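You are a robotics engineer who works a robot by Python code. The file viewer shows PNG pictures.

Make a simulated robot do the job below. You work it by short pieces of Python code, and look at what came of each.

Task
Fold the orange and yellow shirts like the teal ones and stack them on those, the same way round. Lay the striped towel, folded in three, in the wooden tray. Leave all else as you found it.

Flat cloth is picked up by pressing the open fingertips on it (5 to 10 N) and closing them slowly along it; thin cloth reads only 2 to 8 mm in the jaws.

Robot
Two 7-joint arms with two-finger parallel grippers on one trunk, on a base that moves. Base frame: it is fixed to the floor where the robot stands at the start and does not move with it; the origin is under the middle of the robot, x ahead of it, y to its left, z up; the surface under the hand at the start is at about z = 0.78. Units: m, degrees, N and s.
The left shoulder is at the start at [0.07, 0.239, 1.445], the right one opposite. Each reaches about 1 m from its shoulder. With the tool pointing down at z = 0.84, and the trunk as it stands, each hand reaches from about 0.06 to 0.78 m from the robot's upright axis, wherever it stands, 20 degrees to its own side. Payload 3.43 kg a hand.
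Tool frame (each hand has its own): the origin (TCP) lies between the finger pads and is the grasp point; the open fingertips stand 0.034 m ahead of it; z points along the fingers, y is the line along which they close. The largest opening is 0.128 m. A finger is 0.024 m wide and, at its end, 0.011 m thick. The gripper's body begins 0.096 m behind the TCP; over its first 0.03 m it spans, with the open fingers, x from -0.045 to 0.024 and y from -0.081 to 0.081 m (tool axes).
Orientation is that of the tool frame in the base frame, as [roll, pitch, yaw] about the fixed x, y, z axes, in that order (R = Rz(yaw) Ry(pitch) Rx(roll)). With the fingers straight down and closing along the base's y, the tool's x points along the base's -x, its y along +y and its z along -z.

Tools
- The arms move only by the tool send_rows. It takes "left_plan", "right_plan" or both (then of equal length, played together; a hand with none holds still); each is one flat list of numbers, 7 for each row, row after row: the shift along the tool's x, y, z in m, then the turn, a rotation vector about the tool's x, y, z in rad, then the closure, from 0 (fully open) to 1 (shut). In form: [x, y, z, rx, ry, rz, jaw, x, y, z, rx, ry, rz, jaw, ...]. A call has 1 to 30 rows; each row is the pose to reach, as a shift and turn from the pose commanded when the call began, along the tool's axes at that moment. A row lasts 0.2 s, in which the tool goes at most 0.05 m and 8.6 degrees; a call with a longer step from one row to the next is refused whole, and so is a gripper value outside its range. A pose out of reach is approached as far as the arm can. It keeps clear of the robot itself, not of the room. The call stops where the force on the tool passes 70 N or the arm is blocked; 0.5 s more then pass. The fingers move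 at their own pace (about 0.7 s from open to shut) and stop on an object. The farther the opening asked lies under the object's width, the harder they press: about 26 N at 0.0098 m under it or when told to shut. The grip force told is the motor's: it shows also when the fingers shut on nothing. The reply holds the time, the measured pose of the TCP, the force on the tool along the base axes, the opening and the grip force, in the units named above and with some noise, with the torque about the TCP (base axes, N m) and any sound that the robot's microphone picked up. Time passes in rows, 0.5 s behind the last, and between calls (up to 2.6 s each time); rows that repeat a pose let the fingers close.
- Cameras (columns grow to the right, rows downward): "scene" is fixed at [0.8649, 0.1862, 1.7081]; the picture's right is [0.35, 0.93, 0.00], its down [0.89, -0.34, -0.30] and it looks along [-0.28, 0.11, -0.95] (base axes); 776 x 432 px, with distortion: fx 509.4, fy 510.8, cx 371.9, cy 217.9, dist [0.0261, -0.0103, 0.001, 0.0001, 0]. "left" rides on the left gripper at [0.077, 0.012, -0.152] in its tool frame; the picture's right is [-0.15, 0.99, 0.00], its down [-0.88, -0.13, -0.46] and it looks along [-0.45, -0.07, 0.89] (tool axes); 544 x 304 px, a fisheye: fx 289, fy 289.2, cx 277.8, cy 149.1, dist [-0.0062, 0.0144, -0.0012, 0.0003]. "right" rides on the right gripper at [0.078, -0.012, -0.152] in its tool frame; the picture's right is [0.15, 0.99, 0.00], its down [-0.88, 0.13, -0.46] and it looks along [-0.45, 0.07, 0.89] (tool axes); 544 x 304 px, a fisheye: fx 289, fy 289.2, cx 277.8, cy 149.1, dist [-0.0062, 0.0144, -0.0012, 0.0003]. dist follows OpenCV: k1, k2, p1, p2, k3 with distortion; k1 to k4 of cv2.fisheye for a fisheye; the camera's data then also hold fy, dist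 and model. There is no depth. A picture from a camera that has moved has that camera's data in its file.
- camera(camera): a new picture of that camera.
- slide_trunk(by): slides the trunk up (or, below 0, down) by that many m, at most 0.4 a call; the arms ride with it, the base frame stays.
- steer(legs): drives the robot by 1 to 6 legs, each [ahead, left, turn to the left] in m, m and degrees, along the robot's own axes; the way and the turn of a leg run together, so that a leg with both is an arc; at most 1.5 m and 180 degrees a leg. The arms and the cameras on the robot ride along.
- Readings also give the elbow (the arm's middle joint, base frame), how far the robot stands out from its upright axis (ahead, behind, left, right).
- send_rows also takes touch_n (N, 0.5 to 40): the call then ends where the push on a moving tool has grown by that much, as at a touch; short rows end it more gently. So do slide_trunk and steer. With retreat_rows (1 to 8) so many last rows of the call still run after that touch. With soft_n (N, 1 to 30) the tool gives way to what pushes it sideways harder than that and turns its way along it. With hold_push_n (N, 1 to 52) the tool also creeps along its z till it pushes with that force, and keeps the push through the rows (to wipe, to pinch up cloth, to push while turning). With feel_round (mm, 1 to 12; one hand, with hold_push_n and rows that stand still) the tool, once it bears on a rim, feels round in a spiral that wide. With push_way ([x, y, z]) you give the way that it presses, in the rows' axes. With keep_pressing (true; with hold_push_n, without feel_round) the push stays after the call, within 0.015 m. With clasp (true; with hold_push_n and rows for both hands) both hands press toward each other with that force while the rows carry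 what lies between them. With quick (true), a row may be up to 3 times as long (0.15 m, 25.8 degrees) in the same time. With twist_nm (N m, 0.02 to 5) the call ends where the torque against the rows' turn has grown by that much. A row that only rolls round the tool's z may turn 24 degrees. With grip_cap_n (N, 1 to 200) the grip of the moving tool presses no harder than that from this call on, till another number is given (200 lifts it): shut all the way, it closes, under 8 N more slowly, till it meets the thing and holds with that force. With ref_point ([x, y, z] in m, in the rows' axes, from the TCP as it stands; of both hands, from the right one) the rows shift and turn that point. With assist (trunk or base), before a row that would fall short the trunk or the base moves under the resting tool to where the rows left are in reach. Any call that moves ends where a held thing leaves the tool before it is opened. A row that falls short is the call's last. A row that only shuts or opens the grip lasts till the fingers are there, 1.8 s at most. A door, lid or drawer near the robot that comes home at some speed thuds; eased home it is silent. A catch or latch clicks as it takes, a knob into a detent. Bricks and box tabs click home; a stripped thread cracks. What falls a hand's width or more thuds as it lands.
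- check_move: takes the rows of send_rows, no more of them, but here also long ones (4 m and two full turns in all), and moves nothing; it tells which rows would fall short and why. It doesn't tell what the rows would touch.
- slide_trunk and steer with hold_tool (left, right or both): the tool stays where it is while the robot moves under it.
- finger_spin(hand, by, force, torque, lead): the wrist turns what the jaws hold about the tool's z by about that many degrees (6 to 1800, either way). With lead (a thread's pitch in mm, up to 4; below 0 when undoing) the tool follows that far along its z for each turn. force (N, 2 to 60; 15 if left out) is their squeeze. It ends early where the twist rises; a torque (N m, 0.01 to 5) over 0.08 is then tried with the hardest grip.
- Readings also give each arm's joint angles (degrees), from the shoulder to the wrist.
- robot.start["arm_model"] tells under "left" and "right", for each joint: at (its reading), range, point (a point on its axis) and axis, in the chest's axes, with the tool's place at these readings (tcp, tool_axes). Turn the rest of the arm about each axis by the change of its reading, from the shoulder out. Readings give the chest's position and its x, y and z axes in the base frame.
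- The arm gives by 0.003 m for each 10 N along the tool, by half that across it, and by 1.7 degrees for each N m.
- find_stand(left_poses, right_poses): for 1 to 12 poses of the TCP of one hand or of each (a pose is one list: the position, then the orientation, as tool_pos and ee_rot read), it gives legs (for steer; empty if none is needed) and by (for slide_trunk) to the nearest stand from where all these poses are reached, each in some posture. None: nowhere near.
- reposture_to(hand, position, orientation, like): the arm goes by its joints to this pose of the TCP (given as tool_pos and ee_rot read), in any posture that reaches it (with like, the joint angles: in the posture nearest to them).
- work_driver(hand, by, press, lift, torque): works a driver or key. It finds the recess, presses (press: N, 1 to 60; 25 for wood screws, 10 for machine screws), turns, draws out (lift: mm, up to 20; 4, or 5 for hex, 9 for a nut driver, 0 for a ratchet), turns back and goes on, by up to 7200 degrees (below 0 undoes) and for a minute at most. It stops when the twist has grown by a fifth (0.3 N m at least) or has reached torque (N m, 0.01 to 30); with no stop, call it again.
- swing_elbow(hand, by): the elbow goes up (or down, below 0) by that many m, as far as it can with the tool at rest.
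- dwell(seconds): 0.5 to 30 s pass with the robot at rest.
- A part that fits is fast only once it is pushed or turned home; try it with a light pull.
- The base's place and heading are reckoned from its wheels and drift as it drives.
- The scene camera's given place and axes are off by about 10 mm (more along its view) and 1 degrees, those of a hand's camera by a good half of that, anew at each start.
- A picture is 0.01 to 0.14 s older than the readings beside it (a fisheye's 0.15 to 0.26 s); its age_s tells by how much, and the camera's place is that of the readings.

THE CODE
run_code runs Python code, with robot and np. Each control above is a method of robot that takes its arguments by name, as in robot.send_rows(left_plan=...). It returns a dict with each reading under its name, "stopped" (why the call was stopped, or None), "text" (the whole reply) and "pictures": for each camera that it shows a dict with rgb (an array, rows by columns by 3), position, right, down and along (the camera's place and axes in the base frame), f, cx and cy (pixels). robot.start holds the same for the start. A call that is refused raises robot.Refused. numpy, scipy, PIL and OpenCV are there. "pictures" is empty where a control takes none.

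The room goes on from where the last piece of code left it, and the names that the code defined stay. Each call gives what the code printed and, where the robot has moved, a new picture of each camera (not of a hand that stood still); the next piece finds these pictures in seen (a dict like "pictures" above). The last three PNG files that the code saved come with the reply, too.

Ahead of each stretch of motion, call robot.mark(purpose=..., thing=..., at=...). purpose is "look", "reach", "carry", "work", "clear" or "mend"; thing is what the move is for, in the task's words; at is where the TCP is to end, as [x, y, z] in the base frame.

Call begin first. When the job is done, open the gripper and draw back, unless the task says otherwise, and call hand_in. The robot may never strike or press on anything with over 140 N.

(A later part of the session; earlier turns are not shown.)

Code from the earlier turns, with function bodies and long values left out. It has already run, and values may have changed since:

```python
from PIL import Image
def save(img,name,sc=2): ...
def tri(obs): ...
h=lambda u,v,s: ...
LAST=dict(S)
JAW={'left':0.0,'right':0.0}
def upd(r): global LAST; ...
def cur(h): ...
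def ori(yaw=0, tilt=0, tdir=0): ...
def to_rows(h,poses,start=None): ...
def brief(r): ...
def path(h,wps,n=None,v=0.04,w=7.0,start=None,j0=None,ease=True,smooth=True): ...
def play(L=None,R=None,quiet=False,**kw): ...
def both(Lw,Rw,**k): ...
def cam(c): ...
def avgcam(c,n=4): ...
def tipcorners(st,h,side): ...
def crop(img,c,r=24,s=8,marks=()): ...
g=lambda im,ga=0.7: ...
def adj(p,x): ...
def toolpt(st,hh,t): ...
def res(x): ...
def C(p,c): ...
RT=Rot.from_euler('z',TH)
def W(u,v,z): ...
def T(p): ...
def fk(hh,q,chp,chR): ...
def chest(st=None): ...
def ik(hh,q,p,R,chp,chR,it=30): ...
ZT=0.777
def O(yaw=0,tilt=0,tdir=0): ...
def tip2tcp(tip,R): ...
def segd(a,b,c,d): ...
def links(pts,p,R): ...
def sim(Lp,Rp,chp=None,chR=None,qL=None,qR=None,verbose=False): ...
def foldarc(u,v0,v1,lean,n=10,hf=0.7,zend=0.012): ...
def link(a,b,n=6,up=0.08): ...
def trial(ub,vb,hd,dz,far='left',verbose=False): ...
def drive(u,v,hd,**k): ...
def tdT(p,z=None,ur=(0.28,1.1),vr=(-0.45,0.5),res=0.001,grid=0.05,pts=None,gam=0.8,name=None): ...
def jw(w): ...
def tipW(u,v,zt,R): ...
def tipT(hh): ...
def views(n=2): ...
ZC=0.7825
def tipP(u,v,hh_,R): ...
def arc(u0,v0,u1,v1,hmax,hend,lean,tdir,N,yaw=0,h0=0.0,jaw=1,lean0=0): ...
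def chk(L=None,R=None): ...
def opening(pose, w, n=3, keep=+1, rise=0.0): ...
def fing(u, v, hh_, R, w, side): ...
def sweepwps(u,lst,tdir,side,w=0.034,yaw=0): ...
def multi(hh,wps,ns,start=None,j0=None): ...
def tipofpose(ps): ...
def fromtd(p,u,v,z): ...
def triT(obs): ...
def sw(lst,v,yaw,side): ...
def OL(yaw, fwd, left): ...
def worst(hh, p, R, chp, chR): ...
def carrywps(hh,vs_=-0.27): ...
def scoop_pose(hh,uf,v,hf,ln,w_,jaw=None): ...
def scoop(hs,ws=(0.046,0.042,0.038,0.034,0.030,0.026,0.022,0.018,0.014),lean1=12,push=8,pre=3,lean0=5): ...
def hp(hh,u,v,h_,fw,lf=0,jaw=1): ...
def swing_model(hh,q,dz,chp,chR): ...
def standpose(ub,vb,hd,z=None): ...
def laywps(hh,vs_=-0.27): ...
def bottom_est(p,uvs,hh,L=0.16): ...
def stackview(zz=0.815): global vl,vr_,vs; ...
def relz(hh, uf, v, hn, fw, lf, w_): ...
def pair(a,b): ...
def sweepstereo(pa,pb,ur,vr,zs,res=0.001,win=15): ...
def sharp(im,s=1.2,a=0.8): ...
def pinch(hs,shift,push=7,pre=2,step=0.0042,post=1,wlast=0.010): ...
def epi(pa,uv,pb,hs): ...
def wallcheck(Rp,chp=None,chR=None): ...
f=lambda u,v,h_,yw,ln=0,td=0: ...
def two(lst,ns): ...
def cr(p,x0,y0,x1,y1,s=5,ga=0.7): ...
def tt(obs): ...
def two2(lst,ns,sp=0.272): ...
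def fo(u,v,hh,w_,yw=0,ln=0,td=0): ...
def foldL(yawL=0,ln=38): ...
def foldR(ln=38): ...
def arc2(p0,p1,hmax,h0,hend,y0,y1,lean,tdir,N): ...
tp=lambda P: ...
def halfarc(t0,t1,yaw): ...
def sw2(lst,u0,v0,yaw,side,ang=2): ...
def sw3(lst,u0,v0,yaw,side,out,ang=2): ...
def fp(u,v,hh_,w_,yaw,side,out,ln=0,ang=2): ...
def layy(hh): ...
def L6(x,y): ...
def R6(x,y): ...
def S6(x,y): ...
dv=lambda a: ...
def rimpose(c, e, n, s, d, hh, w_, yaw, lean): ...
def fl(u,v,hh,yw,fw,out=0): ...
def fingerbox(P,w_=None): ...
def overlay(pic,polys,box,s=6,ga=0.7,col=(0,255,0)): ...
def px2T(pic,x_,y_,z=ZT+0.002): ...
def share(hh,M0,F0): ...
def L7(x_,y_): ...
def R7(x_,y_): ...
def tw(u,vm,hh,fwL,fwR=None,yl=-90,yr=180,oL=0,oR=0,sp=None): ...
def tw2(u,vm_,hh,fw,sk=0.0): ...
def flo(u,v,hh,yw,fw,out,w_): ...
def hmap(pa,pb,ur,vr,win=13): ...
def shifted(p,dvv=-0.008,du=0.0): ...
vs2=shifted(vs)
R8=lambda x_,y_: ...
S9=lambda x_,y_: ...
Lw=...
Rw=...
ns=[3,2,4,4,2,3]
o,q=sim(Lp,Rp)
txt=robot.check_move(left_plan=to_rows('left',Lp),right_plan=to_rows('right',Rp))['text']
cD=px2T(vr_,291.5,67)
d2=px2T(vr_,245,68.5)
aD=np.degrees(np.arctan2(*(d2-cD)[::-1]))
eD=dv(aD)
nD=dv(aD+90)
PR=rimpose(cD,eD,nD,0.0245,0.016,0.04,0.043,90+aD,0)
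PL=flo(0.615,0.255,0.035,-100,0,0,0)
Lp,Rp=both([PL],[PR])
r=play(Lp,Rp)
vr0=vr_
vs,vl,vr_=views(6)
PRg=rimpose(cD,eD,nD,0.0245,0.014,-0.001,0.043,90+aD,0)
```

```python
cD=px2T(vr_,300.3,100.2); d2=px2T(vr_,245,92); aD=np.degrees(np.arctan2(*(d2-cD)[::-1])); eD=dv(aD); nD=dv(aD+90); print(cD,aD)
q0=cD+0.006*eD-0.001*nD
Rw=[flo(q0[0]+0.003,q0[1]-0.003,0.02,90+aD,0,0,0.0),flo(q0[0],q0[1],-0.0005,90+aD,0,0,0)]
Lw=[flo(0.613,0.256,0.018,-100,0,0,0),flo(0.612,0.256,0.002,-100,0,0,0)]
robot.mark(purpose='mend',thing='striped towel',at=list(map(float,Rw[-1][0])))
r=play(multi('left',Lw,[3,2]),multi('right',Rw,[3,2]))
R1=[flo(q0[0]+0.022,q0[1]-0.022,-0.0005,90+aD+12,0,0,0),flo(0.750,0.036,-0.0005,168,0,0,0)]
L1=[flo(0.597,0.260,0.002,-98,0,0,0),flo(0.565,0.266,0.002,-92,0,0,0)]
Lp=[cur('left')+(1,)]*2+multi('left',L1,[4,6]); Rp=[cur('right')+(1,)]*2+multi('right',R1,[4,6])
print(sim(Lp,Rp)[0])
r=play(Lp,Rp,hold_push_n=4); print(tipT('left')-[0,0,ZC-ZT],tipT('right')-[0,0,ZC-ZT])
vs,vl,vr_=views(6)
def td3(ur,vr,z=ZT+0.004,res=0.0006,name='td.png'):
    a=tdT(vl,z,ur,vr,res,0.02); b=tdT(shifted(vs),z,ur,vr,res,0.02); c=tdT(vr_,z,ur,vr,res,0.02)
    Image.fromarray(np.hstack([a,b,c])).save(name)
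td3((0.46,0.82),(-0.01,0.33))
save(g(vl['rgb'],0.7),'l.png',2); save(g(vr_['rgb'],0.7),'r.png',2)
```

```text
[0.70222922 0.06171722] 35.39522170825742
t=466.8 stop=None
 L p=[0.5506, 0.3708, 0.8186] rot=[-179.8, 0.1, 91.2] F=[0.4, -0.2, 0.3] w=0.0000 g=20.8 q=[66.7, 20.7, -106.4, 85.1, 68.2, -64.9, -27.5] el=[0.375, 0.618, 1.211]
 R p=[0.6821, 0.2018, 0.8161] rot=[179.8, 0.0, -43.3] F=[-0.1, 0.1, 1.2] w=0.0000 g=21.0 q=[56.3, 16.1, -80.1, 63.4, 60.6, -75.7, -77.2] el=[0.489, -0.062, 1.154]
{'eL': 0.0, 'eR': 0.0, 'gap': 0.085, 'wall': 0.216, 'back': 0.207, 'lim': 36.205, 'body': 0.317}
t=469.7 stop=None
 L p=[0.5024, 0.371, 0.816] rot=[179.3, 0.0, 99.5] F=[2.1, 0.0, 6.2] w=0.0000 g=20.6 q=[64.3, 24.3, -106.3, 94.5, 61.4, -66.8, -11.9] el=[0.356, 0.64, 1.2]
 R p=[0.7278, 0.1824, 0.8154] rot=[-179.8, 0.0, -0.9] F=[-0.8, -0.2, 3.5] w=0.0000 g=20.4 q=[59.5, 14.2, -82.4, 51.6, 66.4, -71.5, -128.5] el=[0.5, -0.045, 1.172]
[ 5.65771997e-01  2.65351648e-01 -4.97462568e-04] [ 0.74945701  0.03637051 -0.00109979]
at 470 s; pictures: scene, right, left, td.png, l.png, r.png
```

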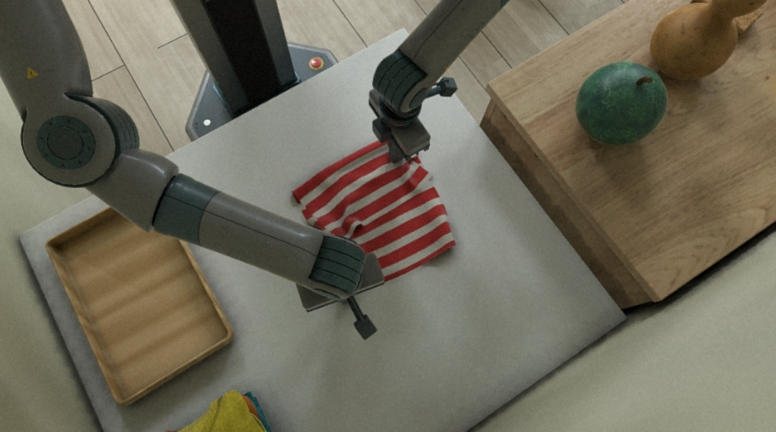

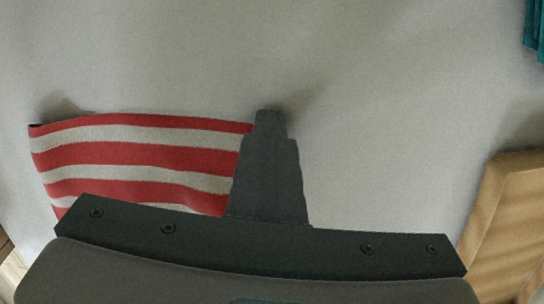

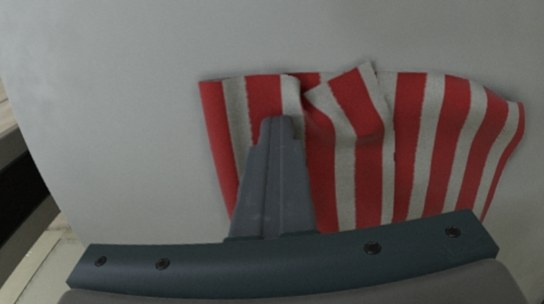

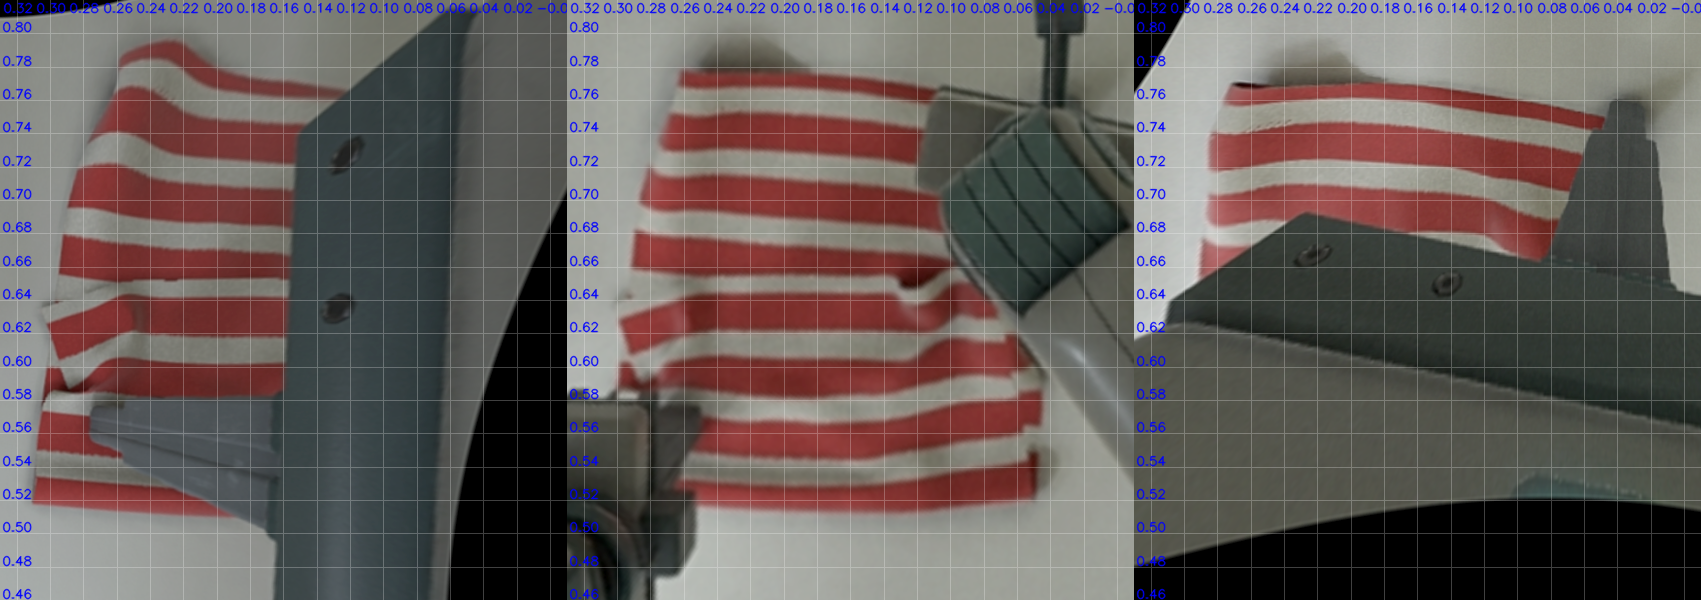

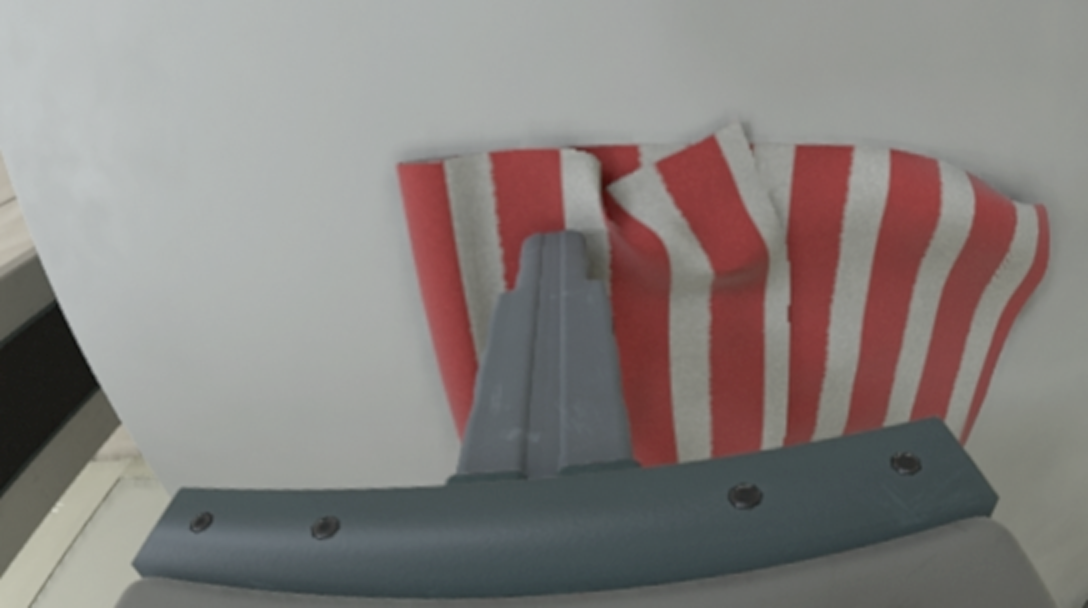

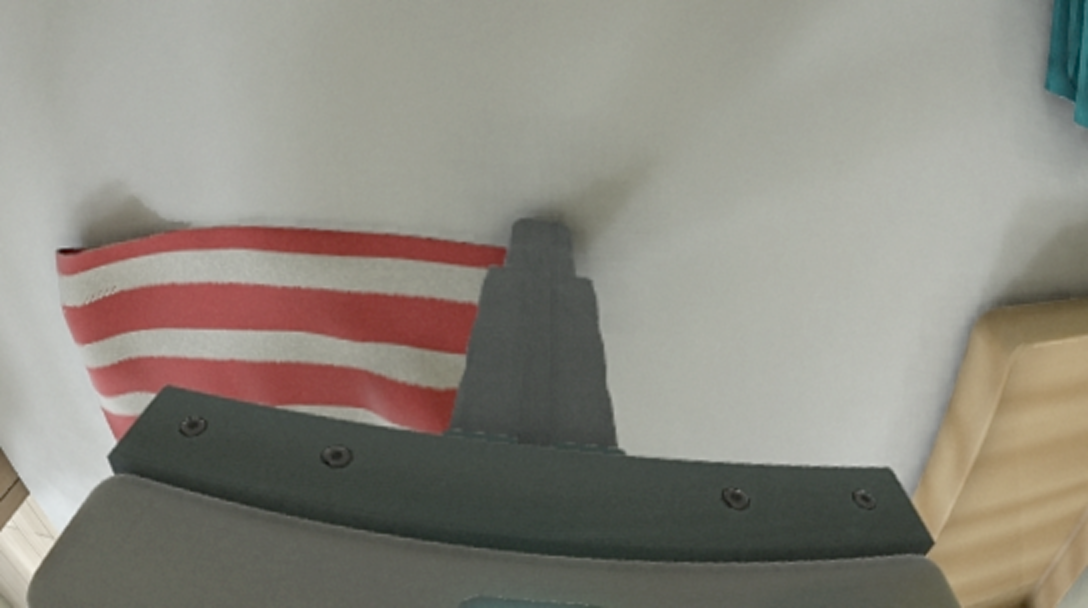

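```python
R1=[flo(0.775,0.030,-0.0018,176,0,0,0),flo(0.772,0.028,0.012,176,0,0,0),flo(0.745,-0.01,0.08,150,4,-8,0.03)]
Rp=multi('right',R1,[4,1,4]); print(sim(None,Rp)[0],wallcheck(Rp).min()); 
txt=robot.check_move(right_plan=to_rows('right',Rp))['text']; print(txt)
robot.mark(purpose='mend',thing='striped towel',at=list(map(float,R1[0][0])))
r=play(None,Rp)
vs,vl,vr_=views(6)
td3((0.46,0.82),(-0.01,0.33))
Image.fromarray(cr(vs,280,130,470,310,6,0.7)).save('s.png'); save(g(vr_['rgb'],0.7),'r.png',2)
```

```text
{'eL': 0.0, 'eR': 0.0, 'gap': 0.151, 'wall': 0.125, 'back': 0.18, 'lim': 26.775, 'body': 0.313} -0.25
every row is in reach
t=472.0 stop=None
 L p=[0.5021, 0.3708, 0.8159] rot=[179.5, -0.1, 99.6] F=[1.3, -0.9, 7.3] w=0.0000 g=20.5 q=[64.4, 24.3, -106.3, 94.6, 61.5, -66.9, -12.0] el=[0.356, 0.641, 1.2]
 R p=[0.7311, 0.1308, 0.8954] rot=[-171.0, 0.5, -18.9] F=[0.0, -0.1, 0.1] w=0.0304 g=0.0 q=[60.2, 29.1, -76.0, 72.9, 68.7, -72.7, -108.0] el=[0.497, -0.155, 1.196]
at 472 s; pictures: scene, right, td.png, s.png, r.png
```

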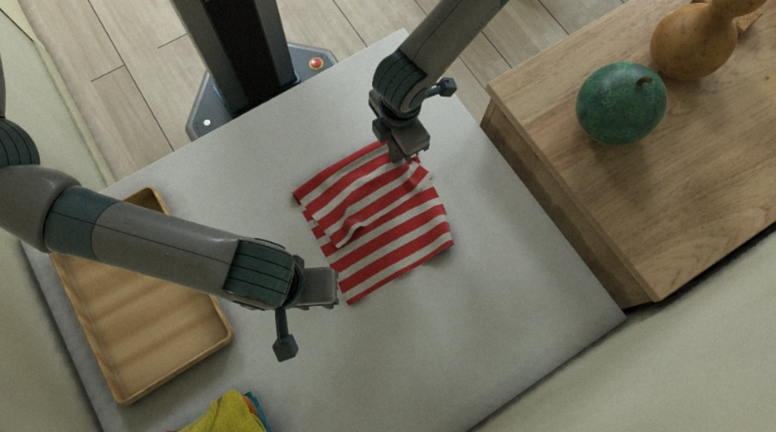

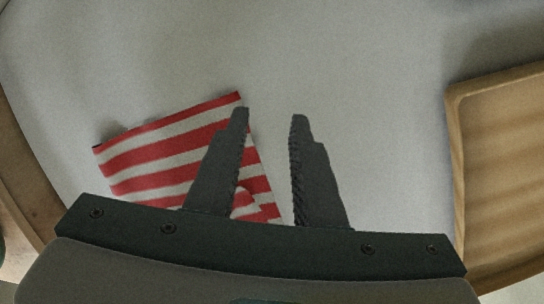

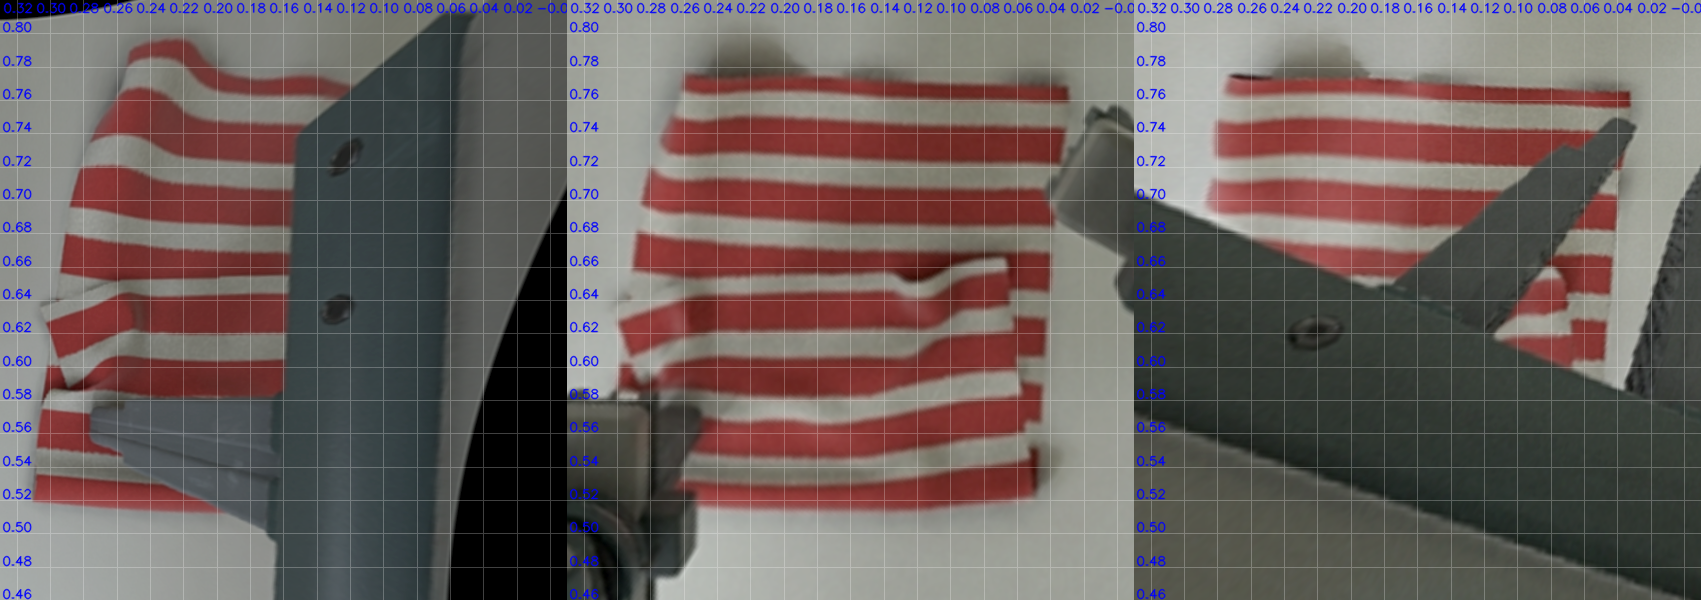

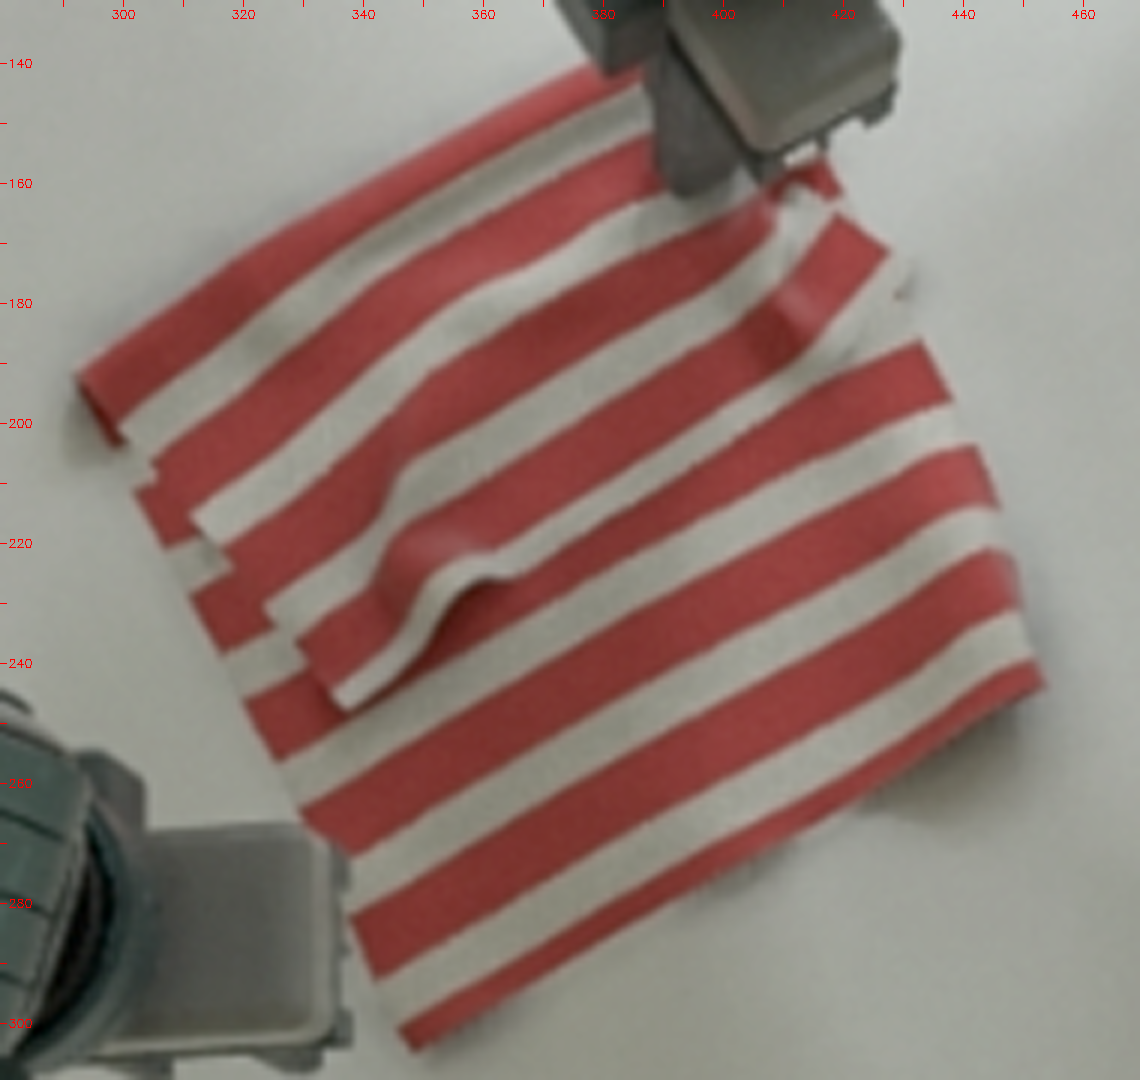

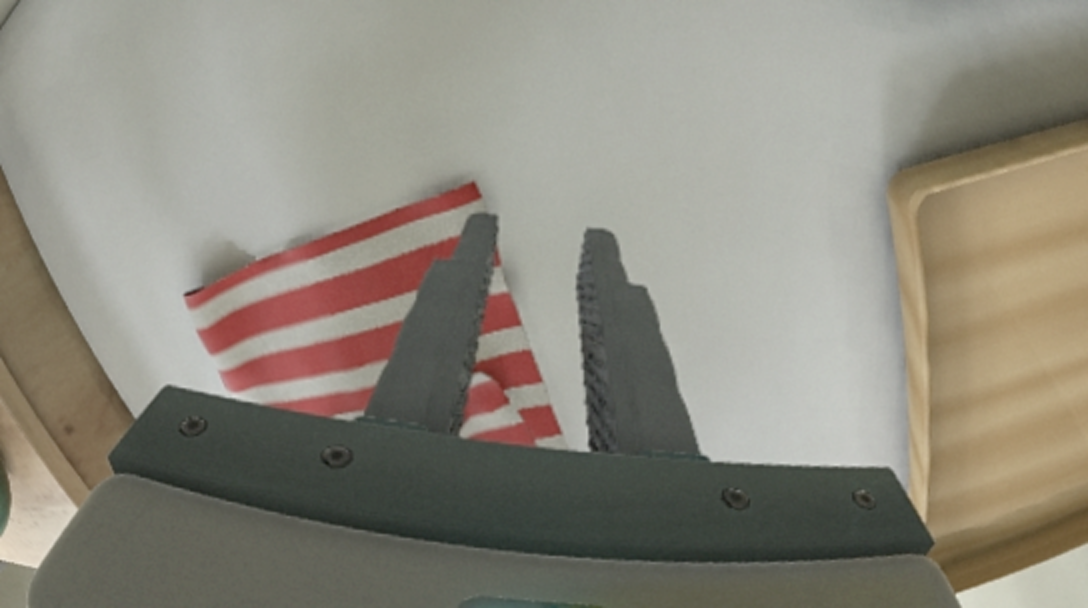

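```python
def farpose(hh,uf,v,hf,w_,ln=0,yaw=None):
    yw,side=(-90,1) if hh=='left' else (90,-1)
    R=O(yw if yaw is None else yaw,ln,0); return (fing(uf,v,hf,R,w_,side),R,jw(w_))
pl=cur('left')
Lw=[(pl[0]+[0,0,0.012],pl[1],1),farpose('left',0.618,0.283,0.03,0.053),farpose('left',0.618,0.283,0.012,0.053),farpose('left',0.618,0.283,0.002,0.053)]
Rw=[flo(0.71,0.02,0.07,130,2,-5,0.05),farpose('right',0.675,0.080,0.03,0.09,-0.6),farpose('right',0.675,0.080,0.012,0.09,-0.6),farpose('right',0.675,0.080,0.001,0.09,-0.6)]
Lp=[pl+(1,)]*2+multi('left',Lw,[1,5,2,2]); Rp=multi('right',Rw,[3,5,2,2])
print(sim(Lp,Rp)[0],wallcheck(Rp).min())
robot.mark(purpose='mend',thing='striped towel',at=list(map(float,Rw[-1][0])))
r=play(Lp,Rp); print(tipT('left')-[0,0,ZC-ZT],tipT('right')-[0,0,ZC-ZT]); print(LAST['left_moment'],LAST['right_moment'])
M0={hh:np.array(LAST[hh+'_moment']) for hh in JAW}; F0={hh:np.array(LAST[hh+'_ft_force']) for hh in JAW}
vs,vl,vr_=views(3)
save(g(vl['rgb'],0.7),'l.png',2); save(g(vr_['rgb'],0.7),'r.png',2)
```

```text
{'eL': 0.0, 'eR': 0.0, 'gap': 0.106, 'wall': 0.128, 'back': 0.248, 'lim': 29.156, 'body': 0.316} -0.247
t=474.9 stop=None
 L p=[0.5243, 0.3942, 0.8169] rot=[-179.8, 0.0, 101.2] F=[-0.1, 0.2, 2.9] w=0.0535 g=0.0 q=[64.7, 25.3, -104.6, 90.4, 64.8, -66.2, -16.6] el=[0.353, 0.647, 1.204]
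 R p=[0.602, 0.2019, 0.8174] rot=[179.5, -0.1, -78.7] F=[0.7, 0.0, 0.8] w=0.0904 g=0.1 q=[48.4, 20.2, -74.5, 81.3, 52.1, -83.6, -32.2] el=[0.457, -0.099, 1.115]
[5.91259554e-01 2.83823942e-01 4.00207140e-04] [0.62959485 0.07996718 0.00090135]
[0.06, 0.05, 0.02] [0.01, 0.13, -0.01]
at 475 s; pictures: scene, right, left, l.png, r.png
```

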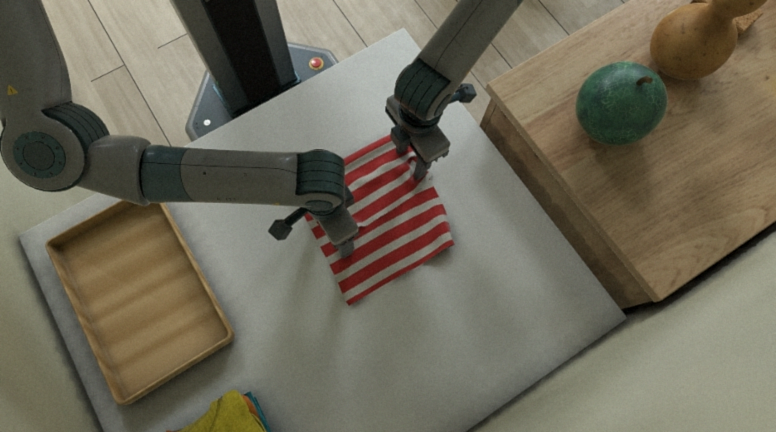

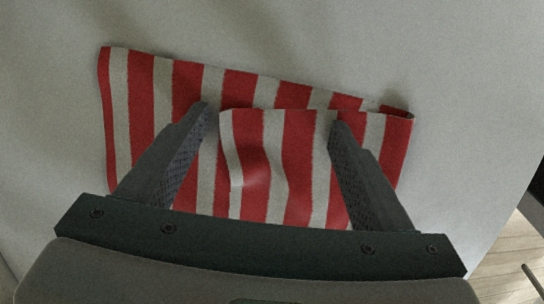

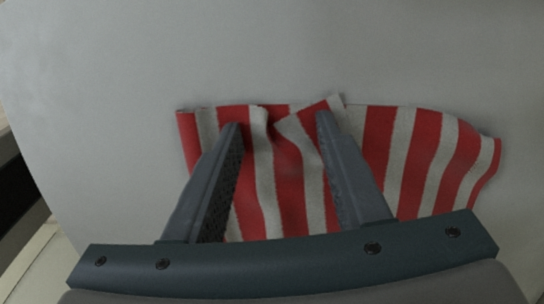

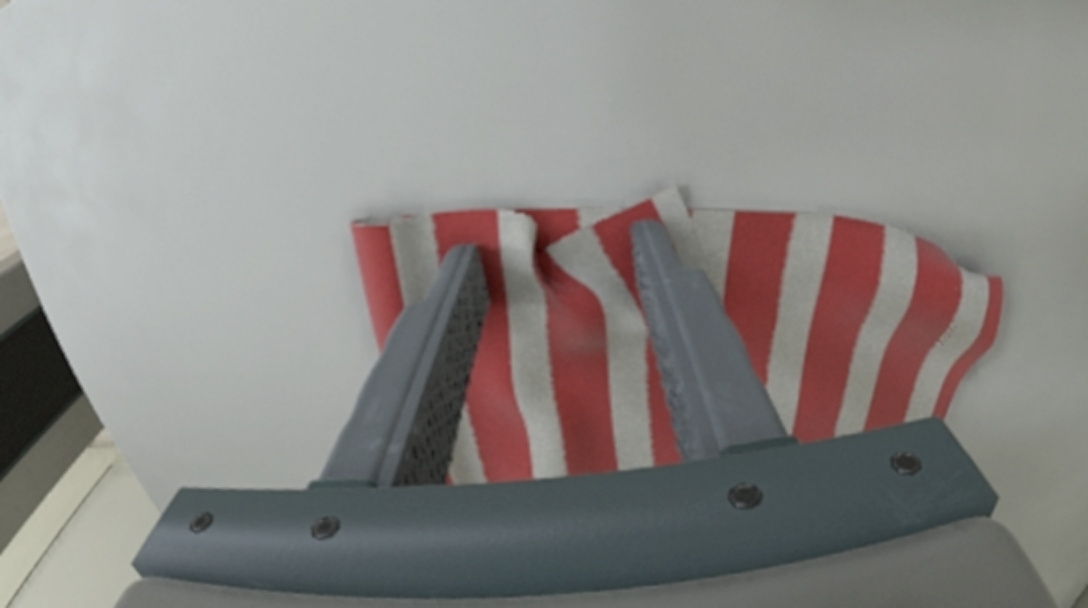

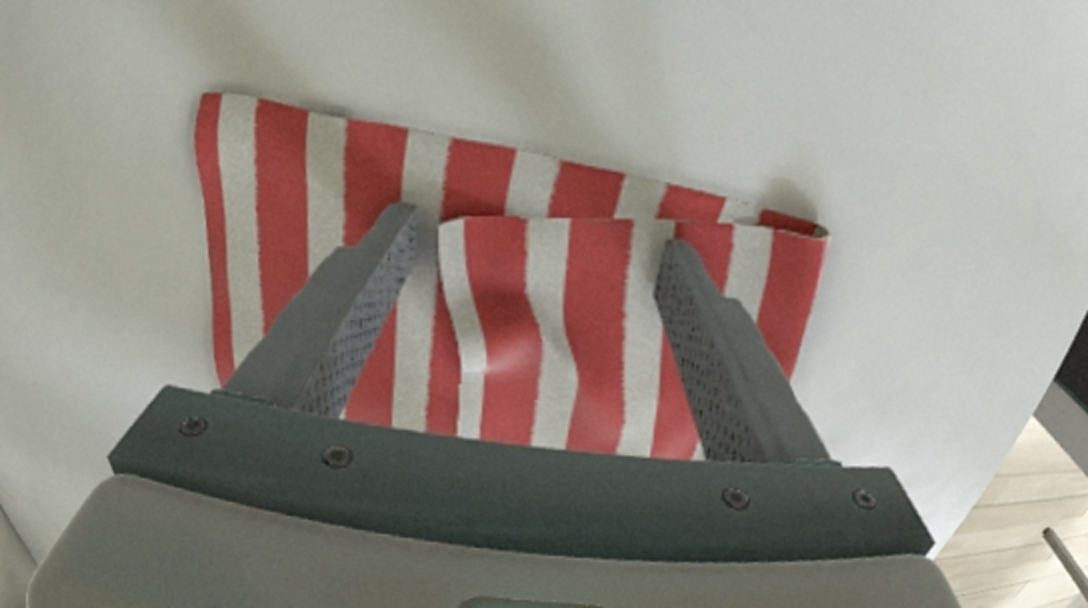

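```python
def spread(hh,w1,n,ln=0):
    yw,side=(-90,1) if hh=='left' else (90,-1)
    p,R=cur(hh); w0=LAST[hh+'_gripper_width']
    ft=T(p+R.apply([0,side*w0/2,0.034]))-[0,0,ZC]
    return [(p,R,JAW[hh])]*2+[farpose(hh,ft[0],ft[1],ft[2],w0+(w1-w0)*k/n,ln) for k in range(1,n+1)]
Lp=spread('left',0.074,6); Rp=spread('right',0.125,6,-0.6)
r=play(Lp,Rp,hold_push_n=6)
print(LAST['left_moment'],LAST['right_moment'])
vs,vl,vr_=views(4)
td3((0.46,0.82),(-0.01,0.33))
save(g(vl['rgb'],0.7),'l.png',2); save(g(vr_['rgb'],0.7),'r.png',2)
```

```text
t=477.0 stop=None
 L p=[0.5145, 0.3915, 0.8167] rot=[179.9, 0.0, 101.2] F=[2.4, 0.3, 4.6] w=0.0736 g=0.1 q=[64.3, 25.8, -104.8, 92.4, 63.3, -66.5, -14.7] el=[0.35, 0.65, 1.202]
 R p=[0.5864, 0.199, 0.816] rot=[179.5, 0.0, -78.5] F=[1.9, -0.2, 4.6] w=0.1251 g=0.0 q=[47.3, 21.3, -74.7, 84.3, 51.4, -84.1, -30.5] el=[0.452, -0.108, 1.11]
[0.01, 0.17, -0.01] [0.05, 0.1, 0.01]
at 477 s; pictures: scene, right, left, td.png, l.png, r.png
```

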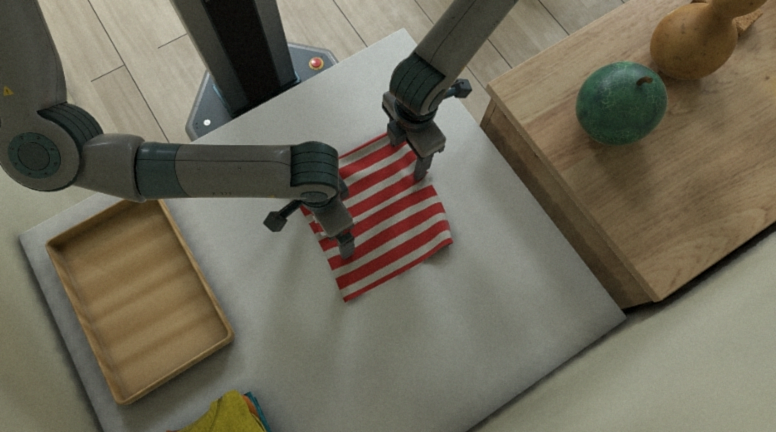

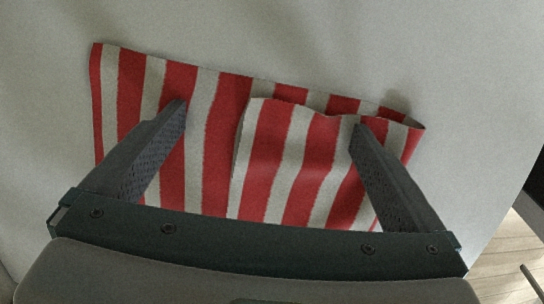

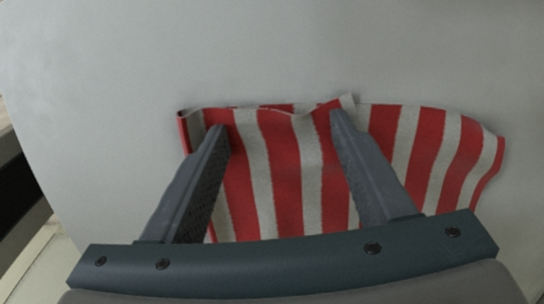

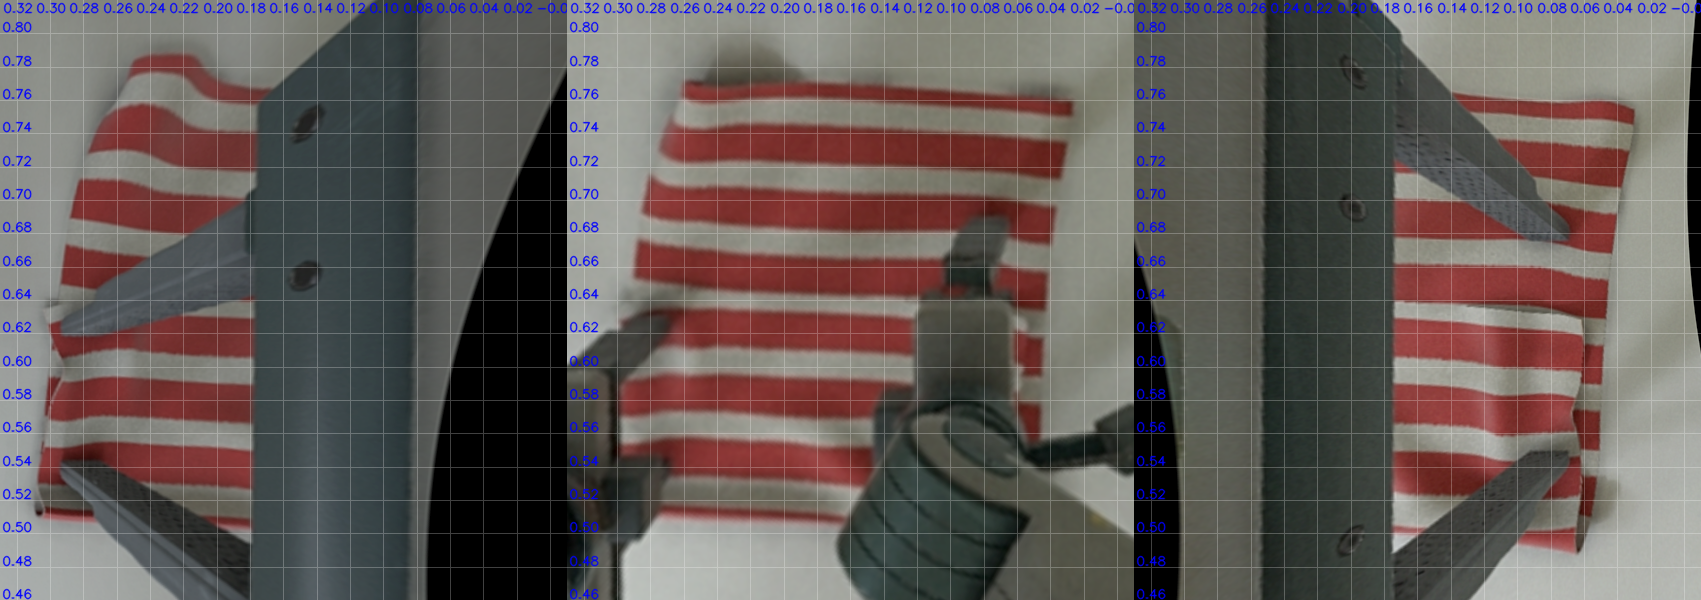

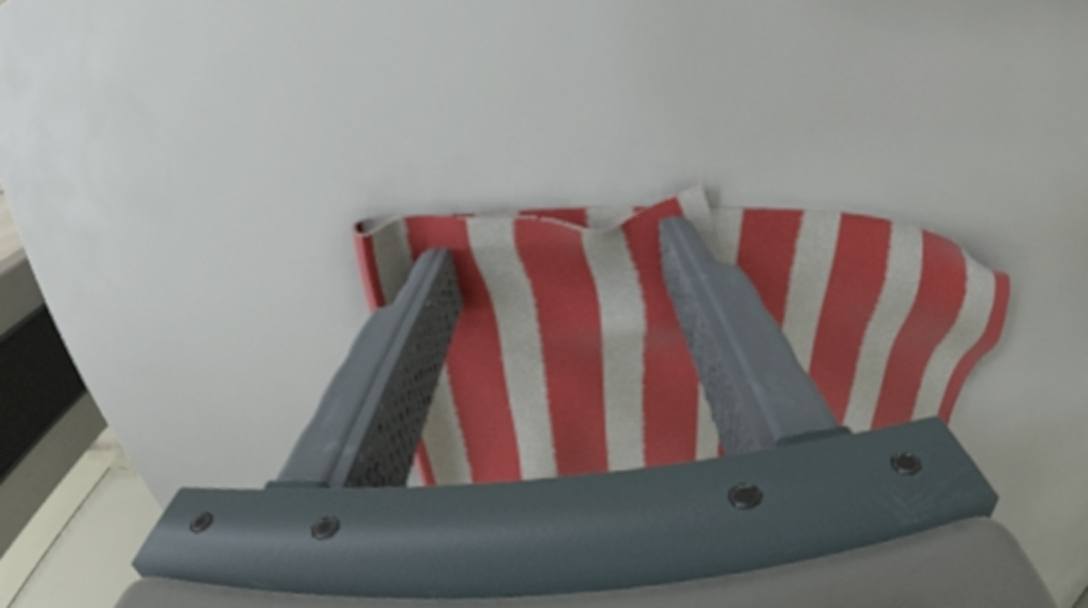

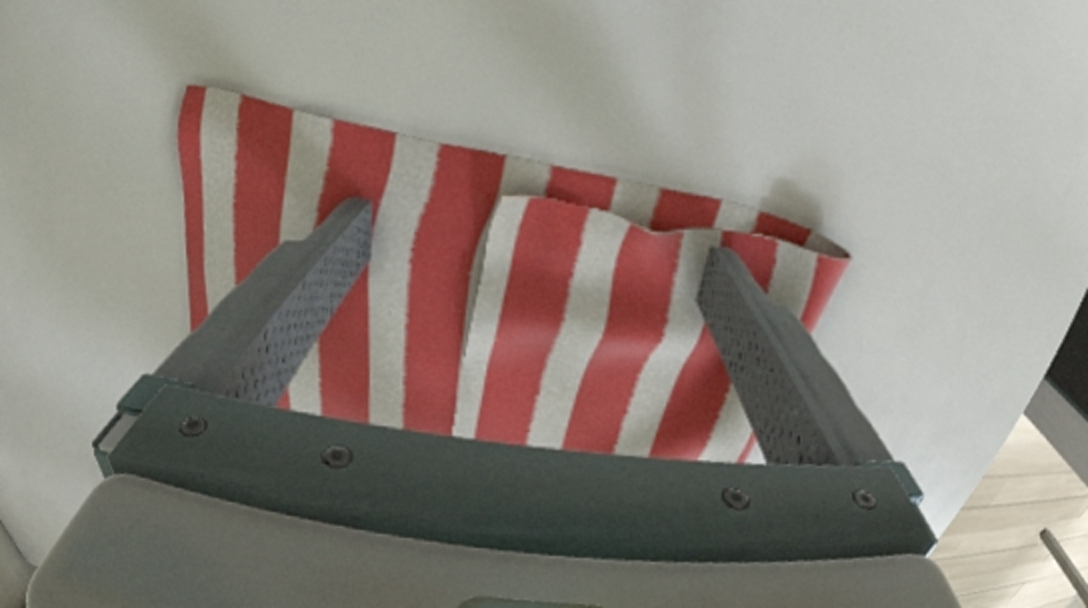

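```python
pl=cur('left'); pr=cur('right')
Lw=[(pl[0]+[0,0,0.018],pl[1],JAW['left']),farpose('left',0.70,0.245,0.05,0.056,0,-92),farpose('left',0.764,0.203,0.04,0.045,0,-93)]
Rw=[(pr[0]+[0,0,0.018],pr[1],JAW['right']),farpose('right',0.715,0.06,0.045,0.07,0,88),farpose('right',0.752,0.047,0.03,0.045,0,87)]
Lp=multi('left',Lw,[2,3,3]); Rp=multi('right',Rw,[2,3,3])
print(sim(Lp,Rp)[0],wallcheck(Rp).min())
robot.mark(purpose='reach',thing='striped towel',at=list(map(float,Rw[-1][0])))
r=play(Lp,Rp)
vs,vl,vr_=views(5)
td3((0.46,0.82),(-0.01,0.33),z=ZT+0.002)
GL=farpose('left',0.764,0.203,-0.001,0.045,0,-93); GR=farpose('right',0.752,0.047,-0.001,0.045,0,87)
Image.fromarray(np.hstack([overlay(vl,fingerbox(GL),(190,10,350,170),5),overlay(vr_,fingerbox(GR),(190,30,350,190),5)])).save('l.png')
```

```text
{'eL': 0.0, 'eR': 0.0, 'gap': 0.056, 'wall': 0.173, 'back': 0.232, 'lim': 28.457, 'body': 0.336} -0.205
t=479.2 stop=None
 L p=[0.6863, 0.3461, 0.8538] rot=[-179.7, -0.1, 98.4] F=[-0.2, 0.6, -0.4] w=0.0449 g=0.0 q=[68.3, 5.9, -98.0, 52.2, 78.3, -69.1, -43.0] el=[0.419, 0.515, 1.22]
 R p=[0.7048, 0.189, 0.8443] rot=[179.9, -0.2, -81.5] F=[-0.1, -0.4, 0.7] w=0.0455 g=0.0 q=[54.9, 16.3, -70.7, 62.9, 56.3, -81.6, -43.8] el=[0.487, -0.065, 1.151]
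at 479 s; pictures: scene, right, left, td.png, l.png
```

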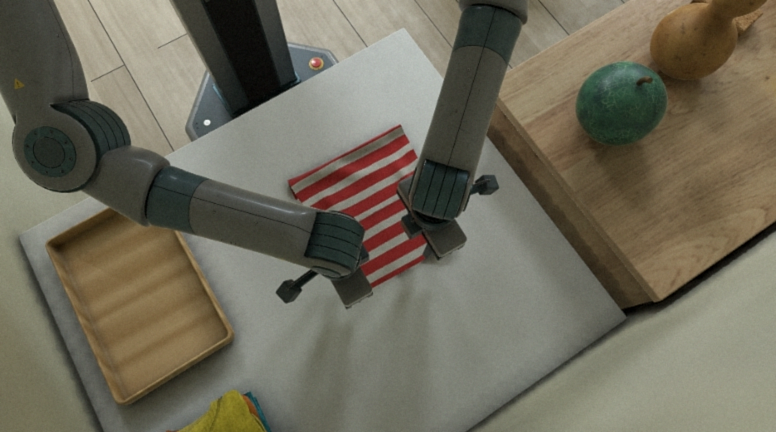

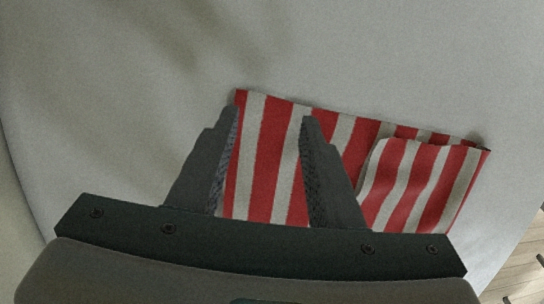

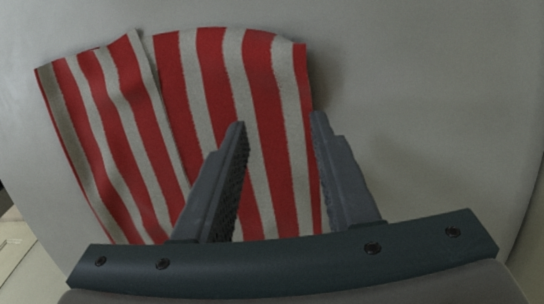

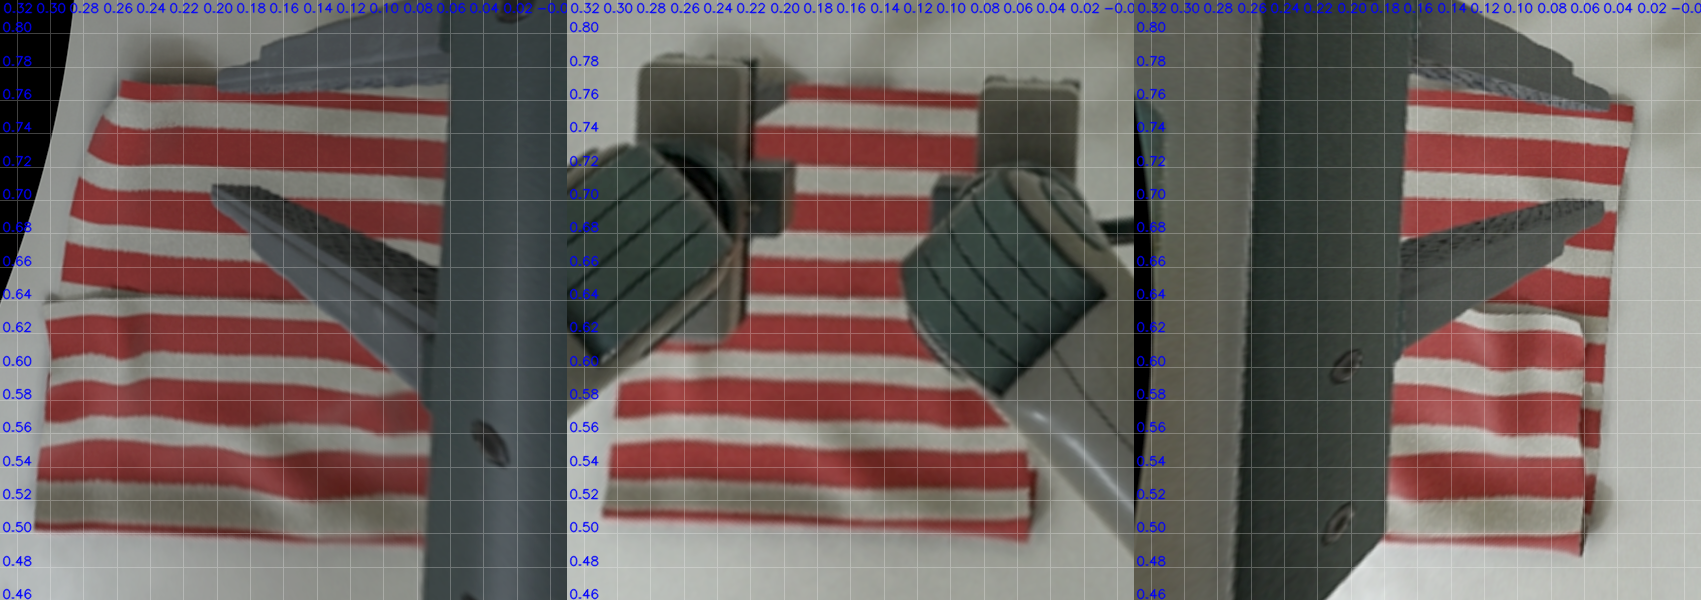

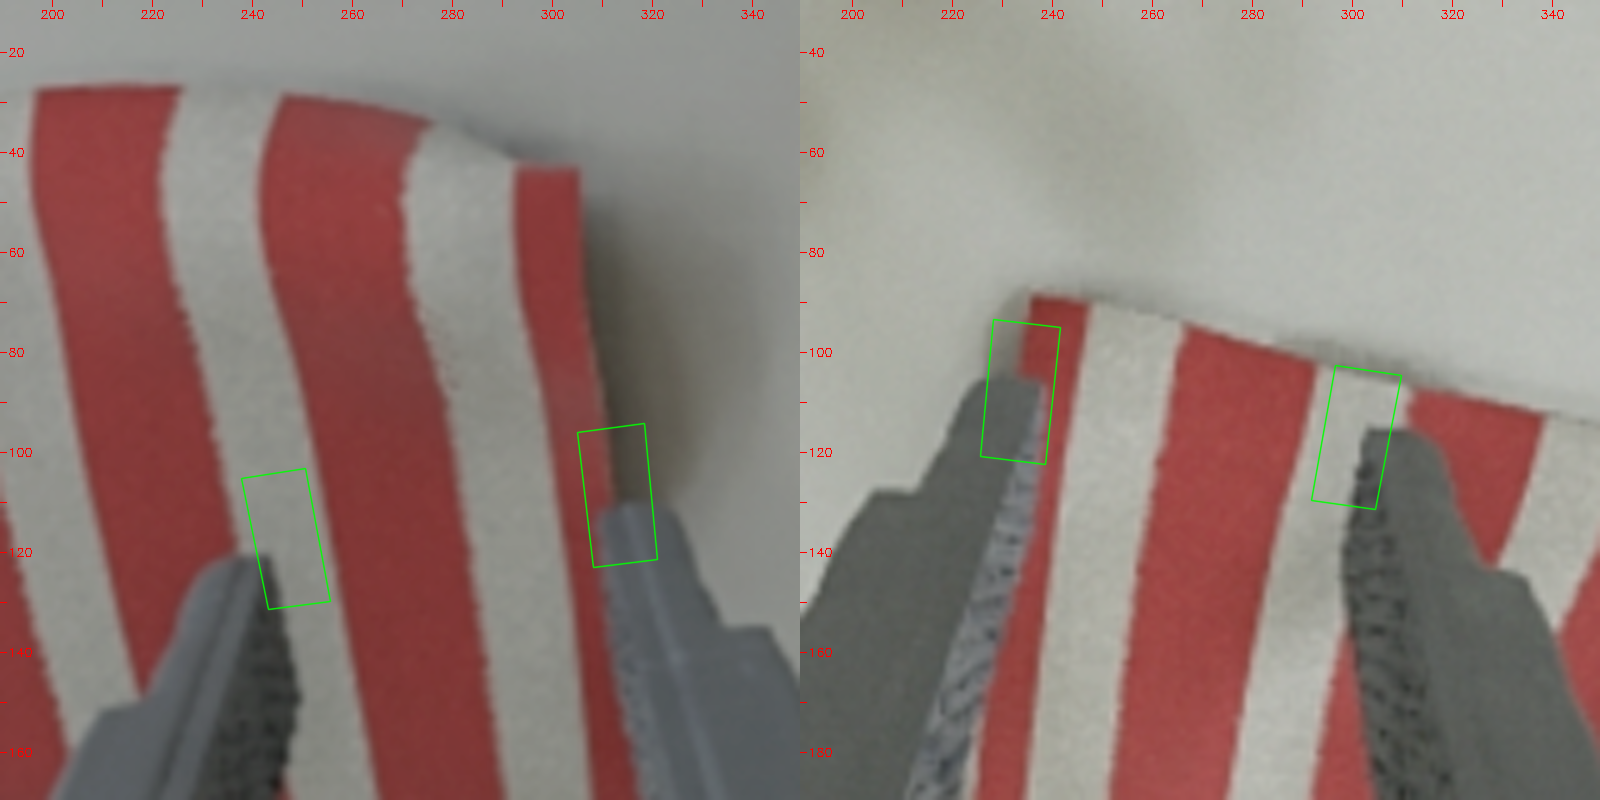

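```python
GL=farpose('left',0.764,0.204,-0.0005,0.044,0,-93); GR=farpose('right',0.7525,0.050,-0.0005,0.044,0,87)
up=lambda P,dz:(P[0]+[0,0,dz],P[1],P[2])
Lp=multi('left',[up(GL,0.01),GL],[2,2]); Rp=multi('right',[up(GR,0.01),GR],[2,2])
r=play(Lp,Rp,quiet=True); print(r['stopped'],r['left_ft_force'],r['right_ft_force'],r['left_gripper_width'],r['right_gripper_width'])
robot.mark(purpose='work',thing='striped towel',at=list(map(float,GR[0])))
r=pinch(['left','right'],{'left':[-0.018,0.001,0],'right':[-0.018,0.001,0]},push=8,step=0.0036,pre=3)
vs,vl,vr_=views(3)
save(g(vl['rgb'],0.7),'l.png',2); save(g(vr_['rgb'],0.7),'r.png',2)
```

```text
None [-0.3, -0.4, 1.0] [-0.1, -0.9, 1.7] 0.0439 0.0446
t=485.1 stop=None
 L p=[0.671, 0.3447, 0.8154] rot=[179.9, 0.0, 98.6] F=[2.8, 0.2, 7.0] w=0.0026 g=6.5 q=[64.7, 5.7, -98.0, 51.1, 75.5, -66.4, -42.4] el=[0.409, 0.511, 1.195]
 R p=[0.6904, 0.1915, 0.8155] rot=[-179.9, 0.3, -82.1] F=[1.9, -0.8, 8.2] w=0.0033 g=4.5 q=[52.3, 15.7, -70.8, 62.2, 54.6, -79.0, -43.1] el=[0.476, -0.063, 1.134]
left tip [ 0.7256  0.2065 -0.0011]
right tip [ 0.7146  0.0527 -0.001 ]
at 485 s; pictures: scene, right, left, l.png, r.png
```

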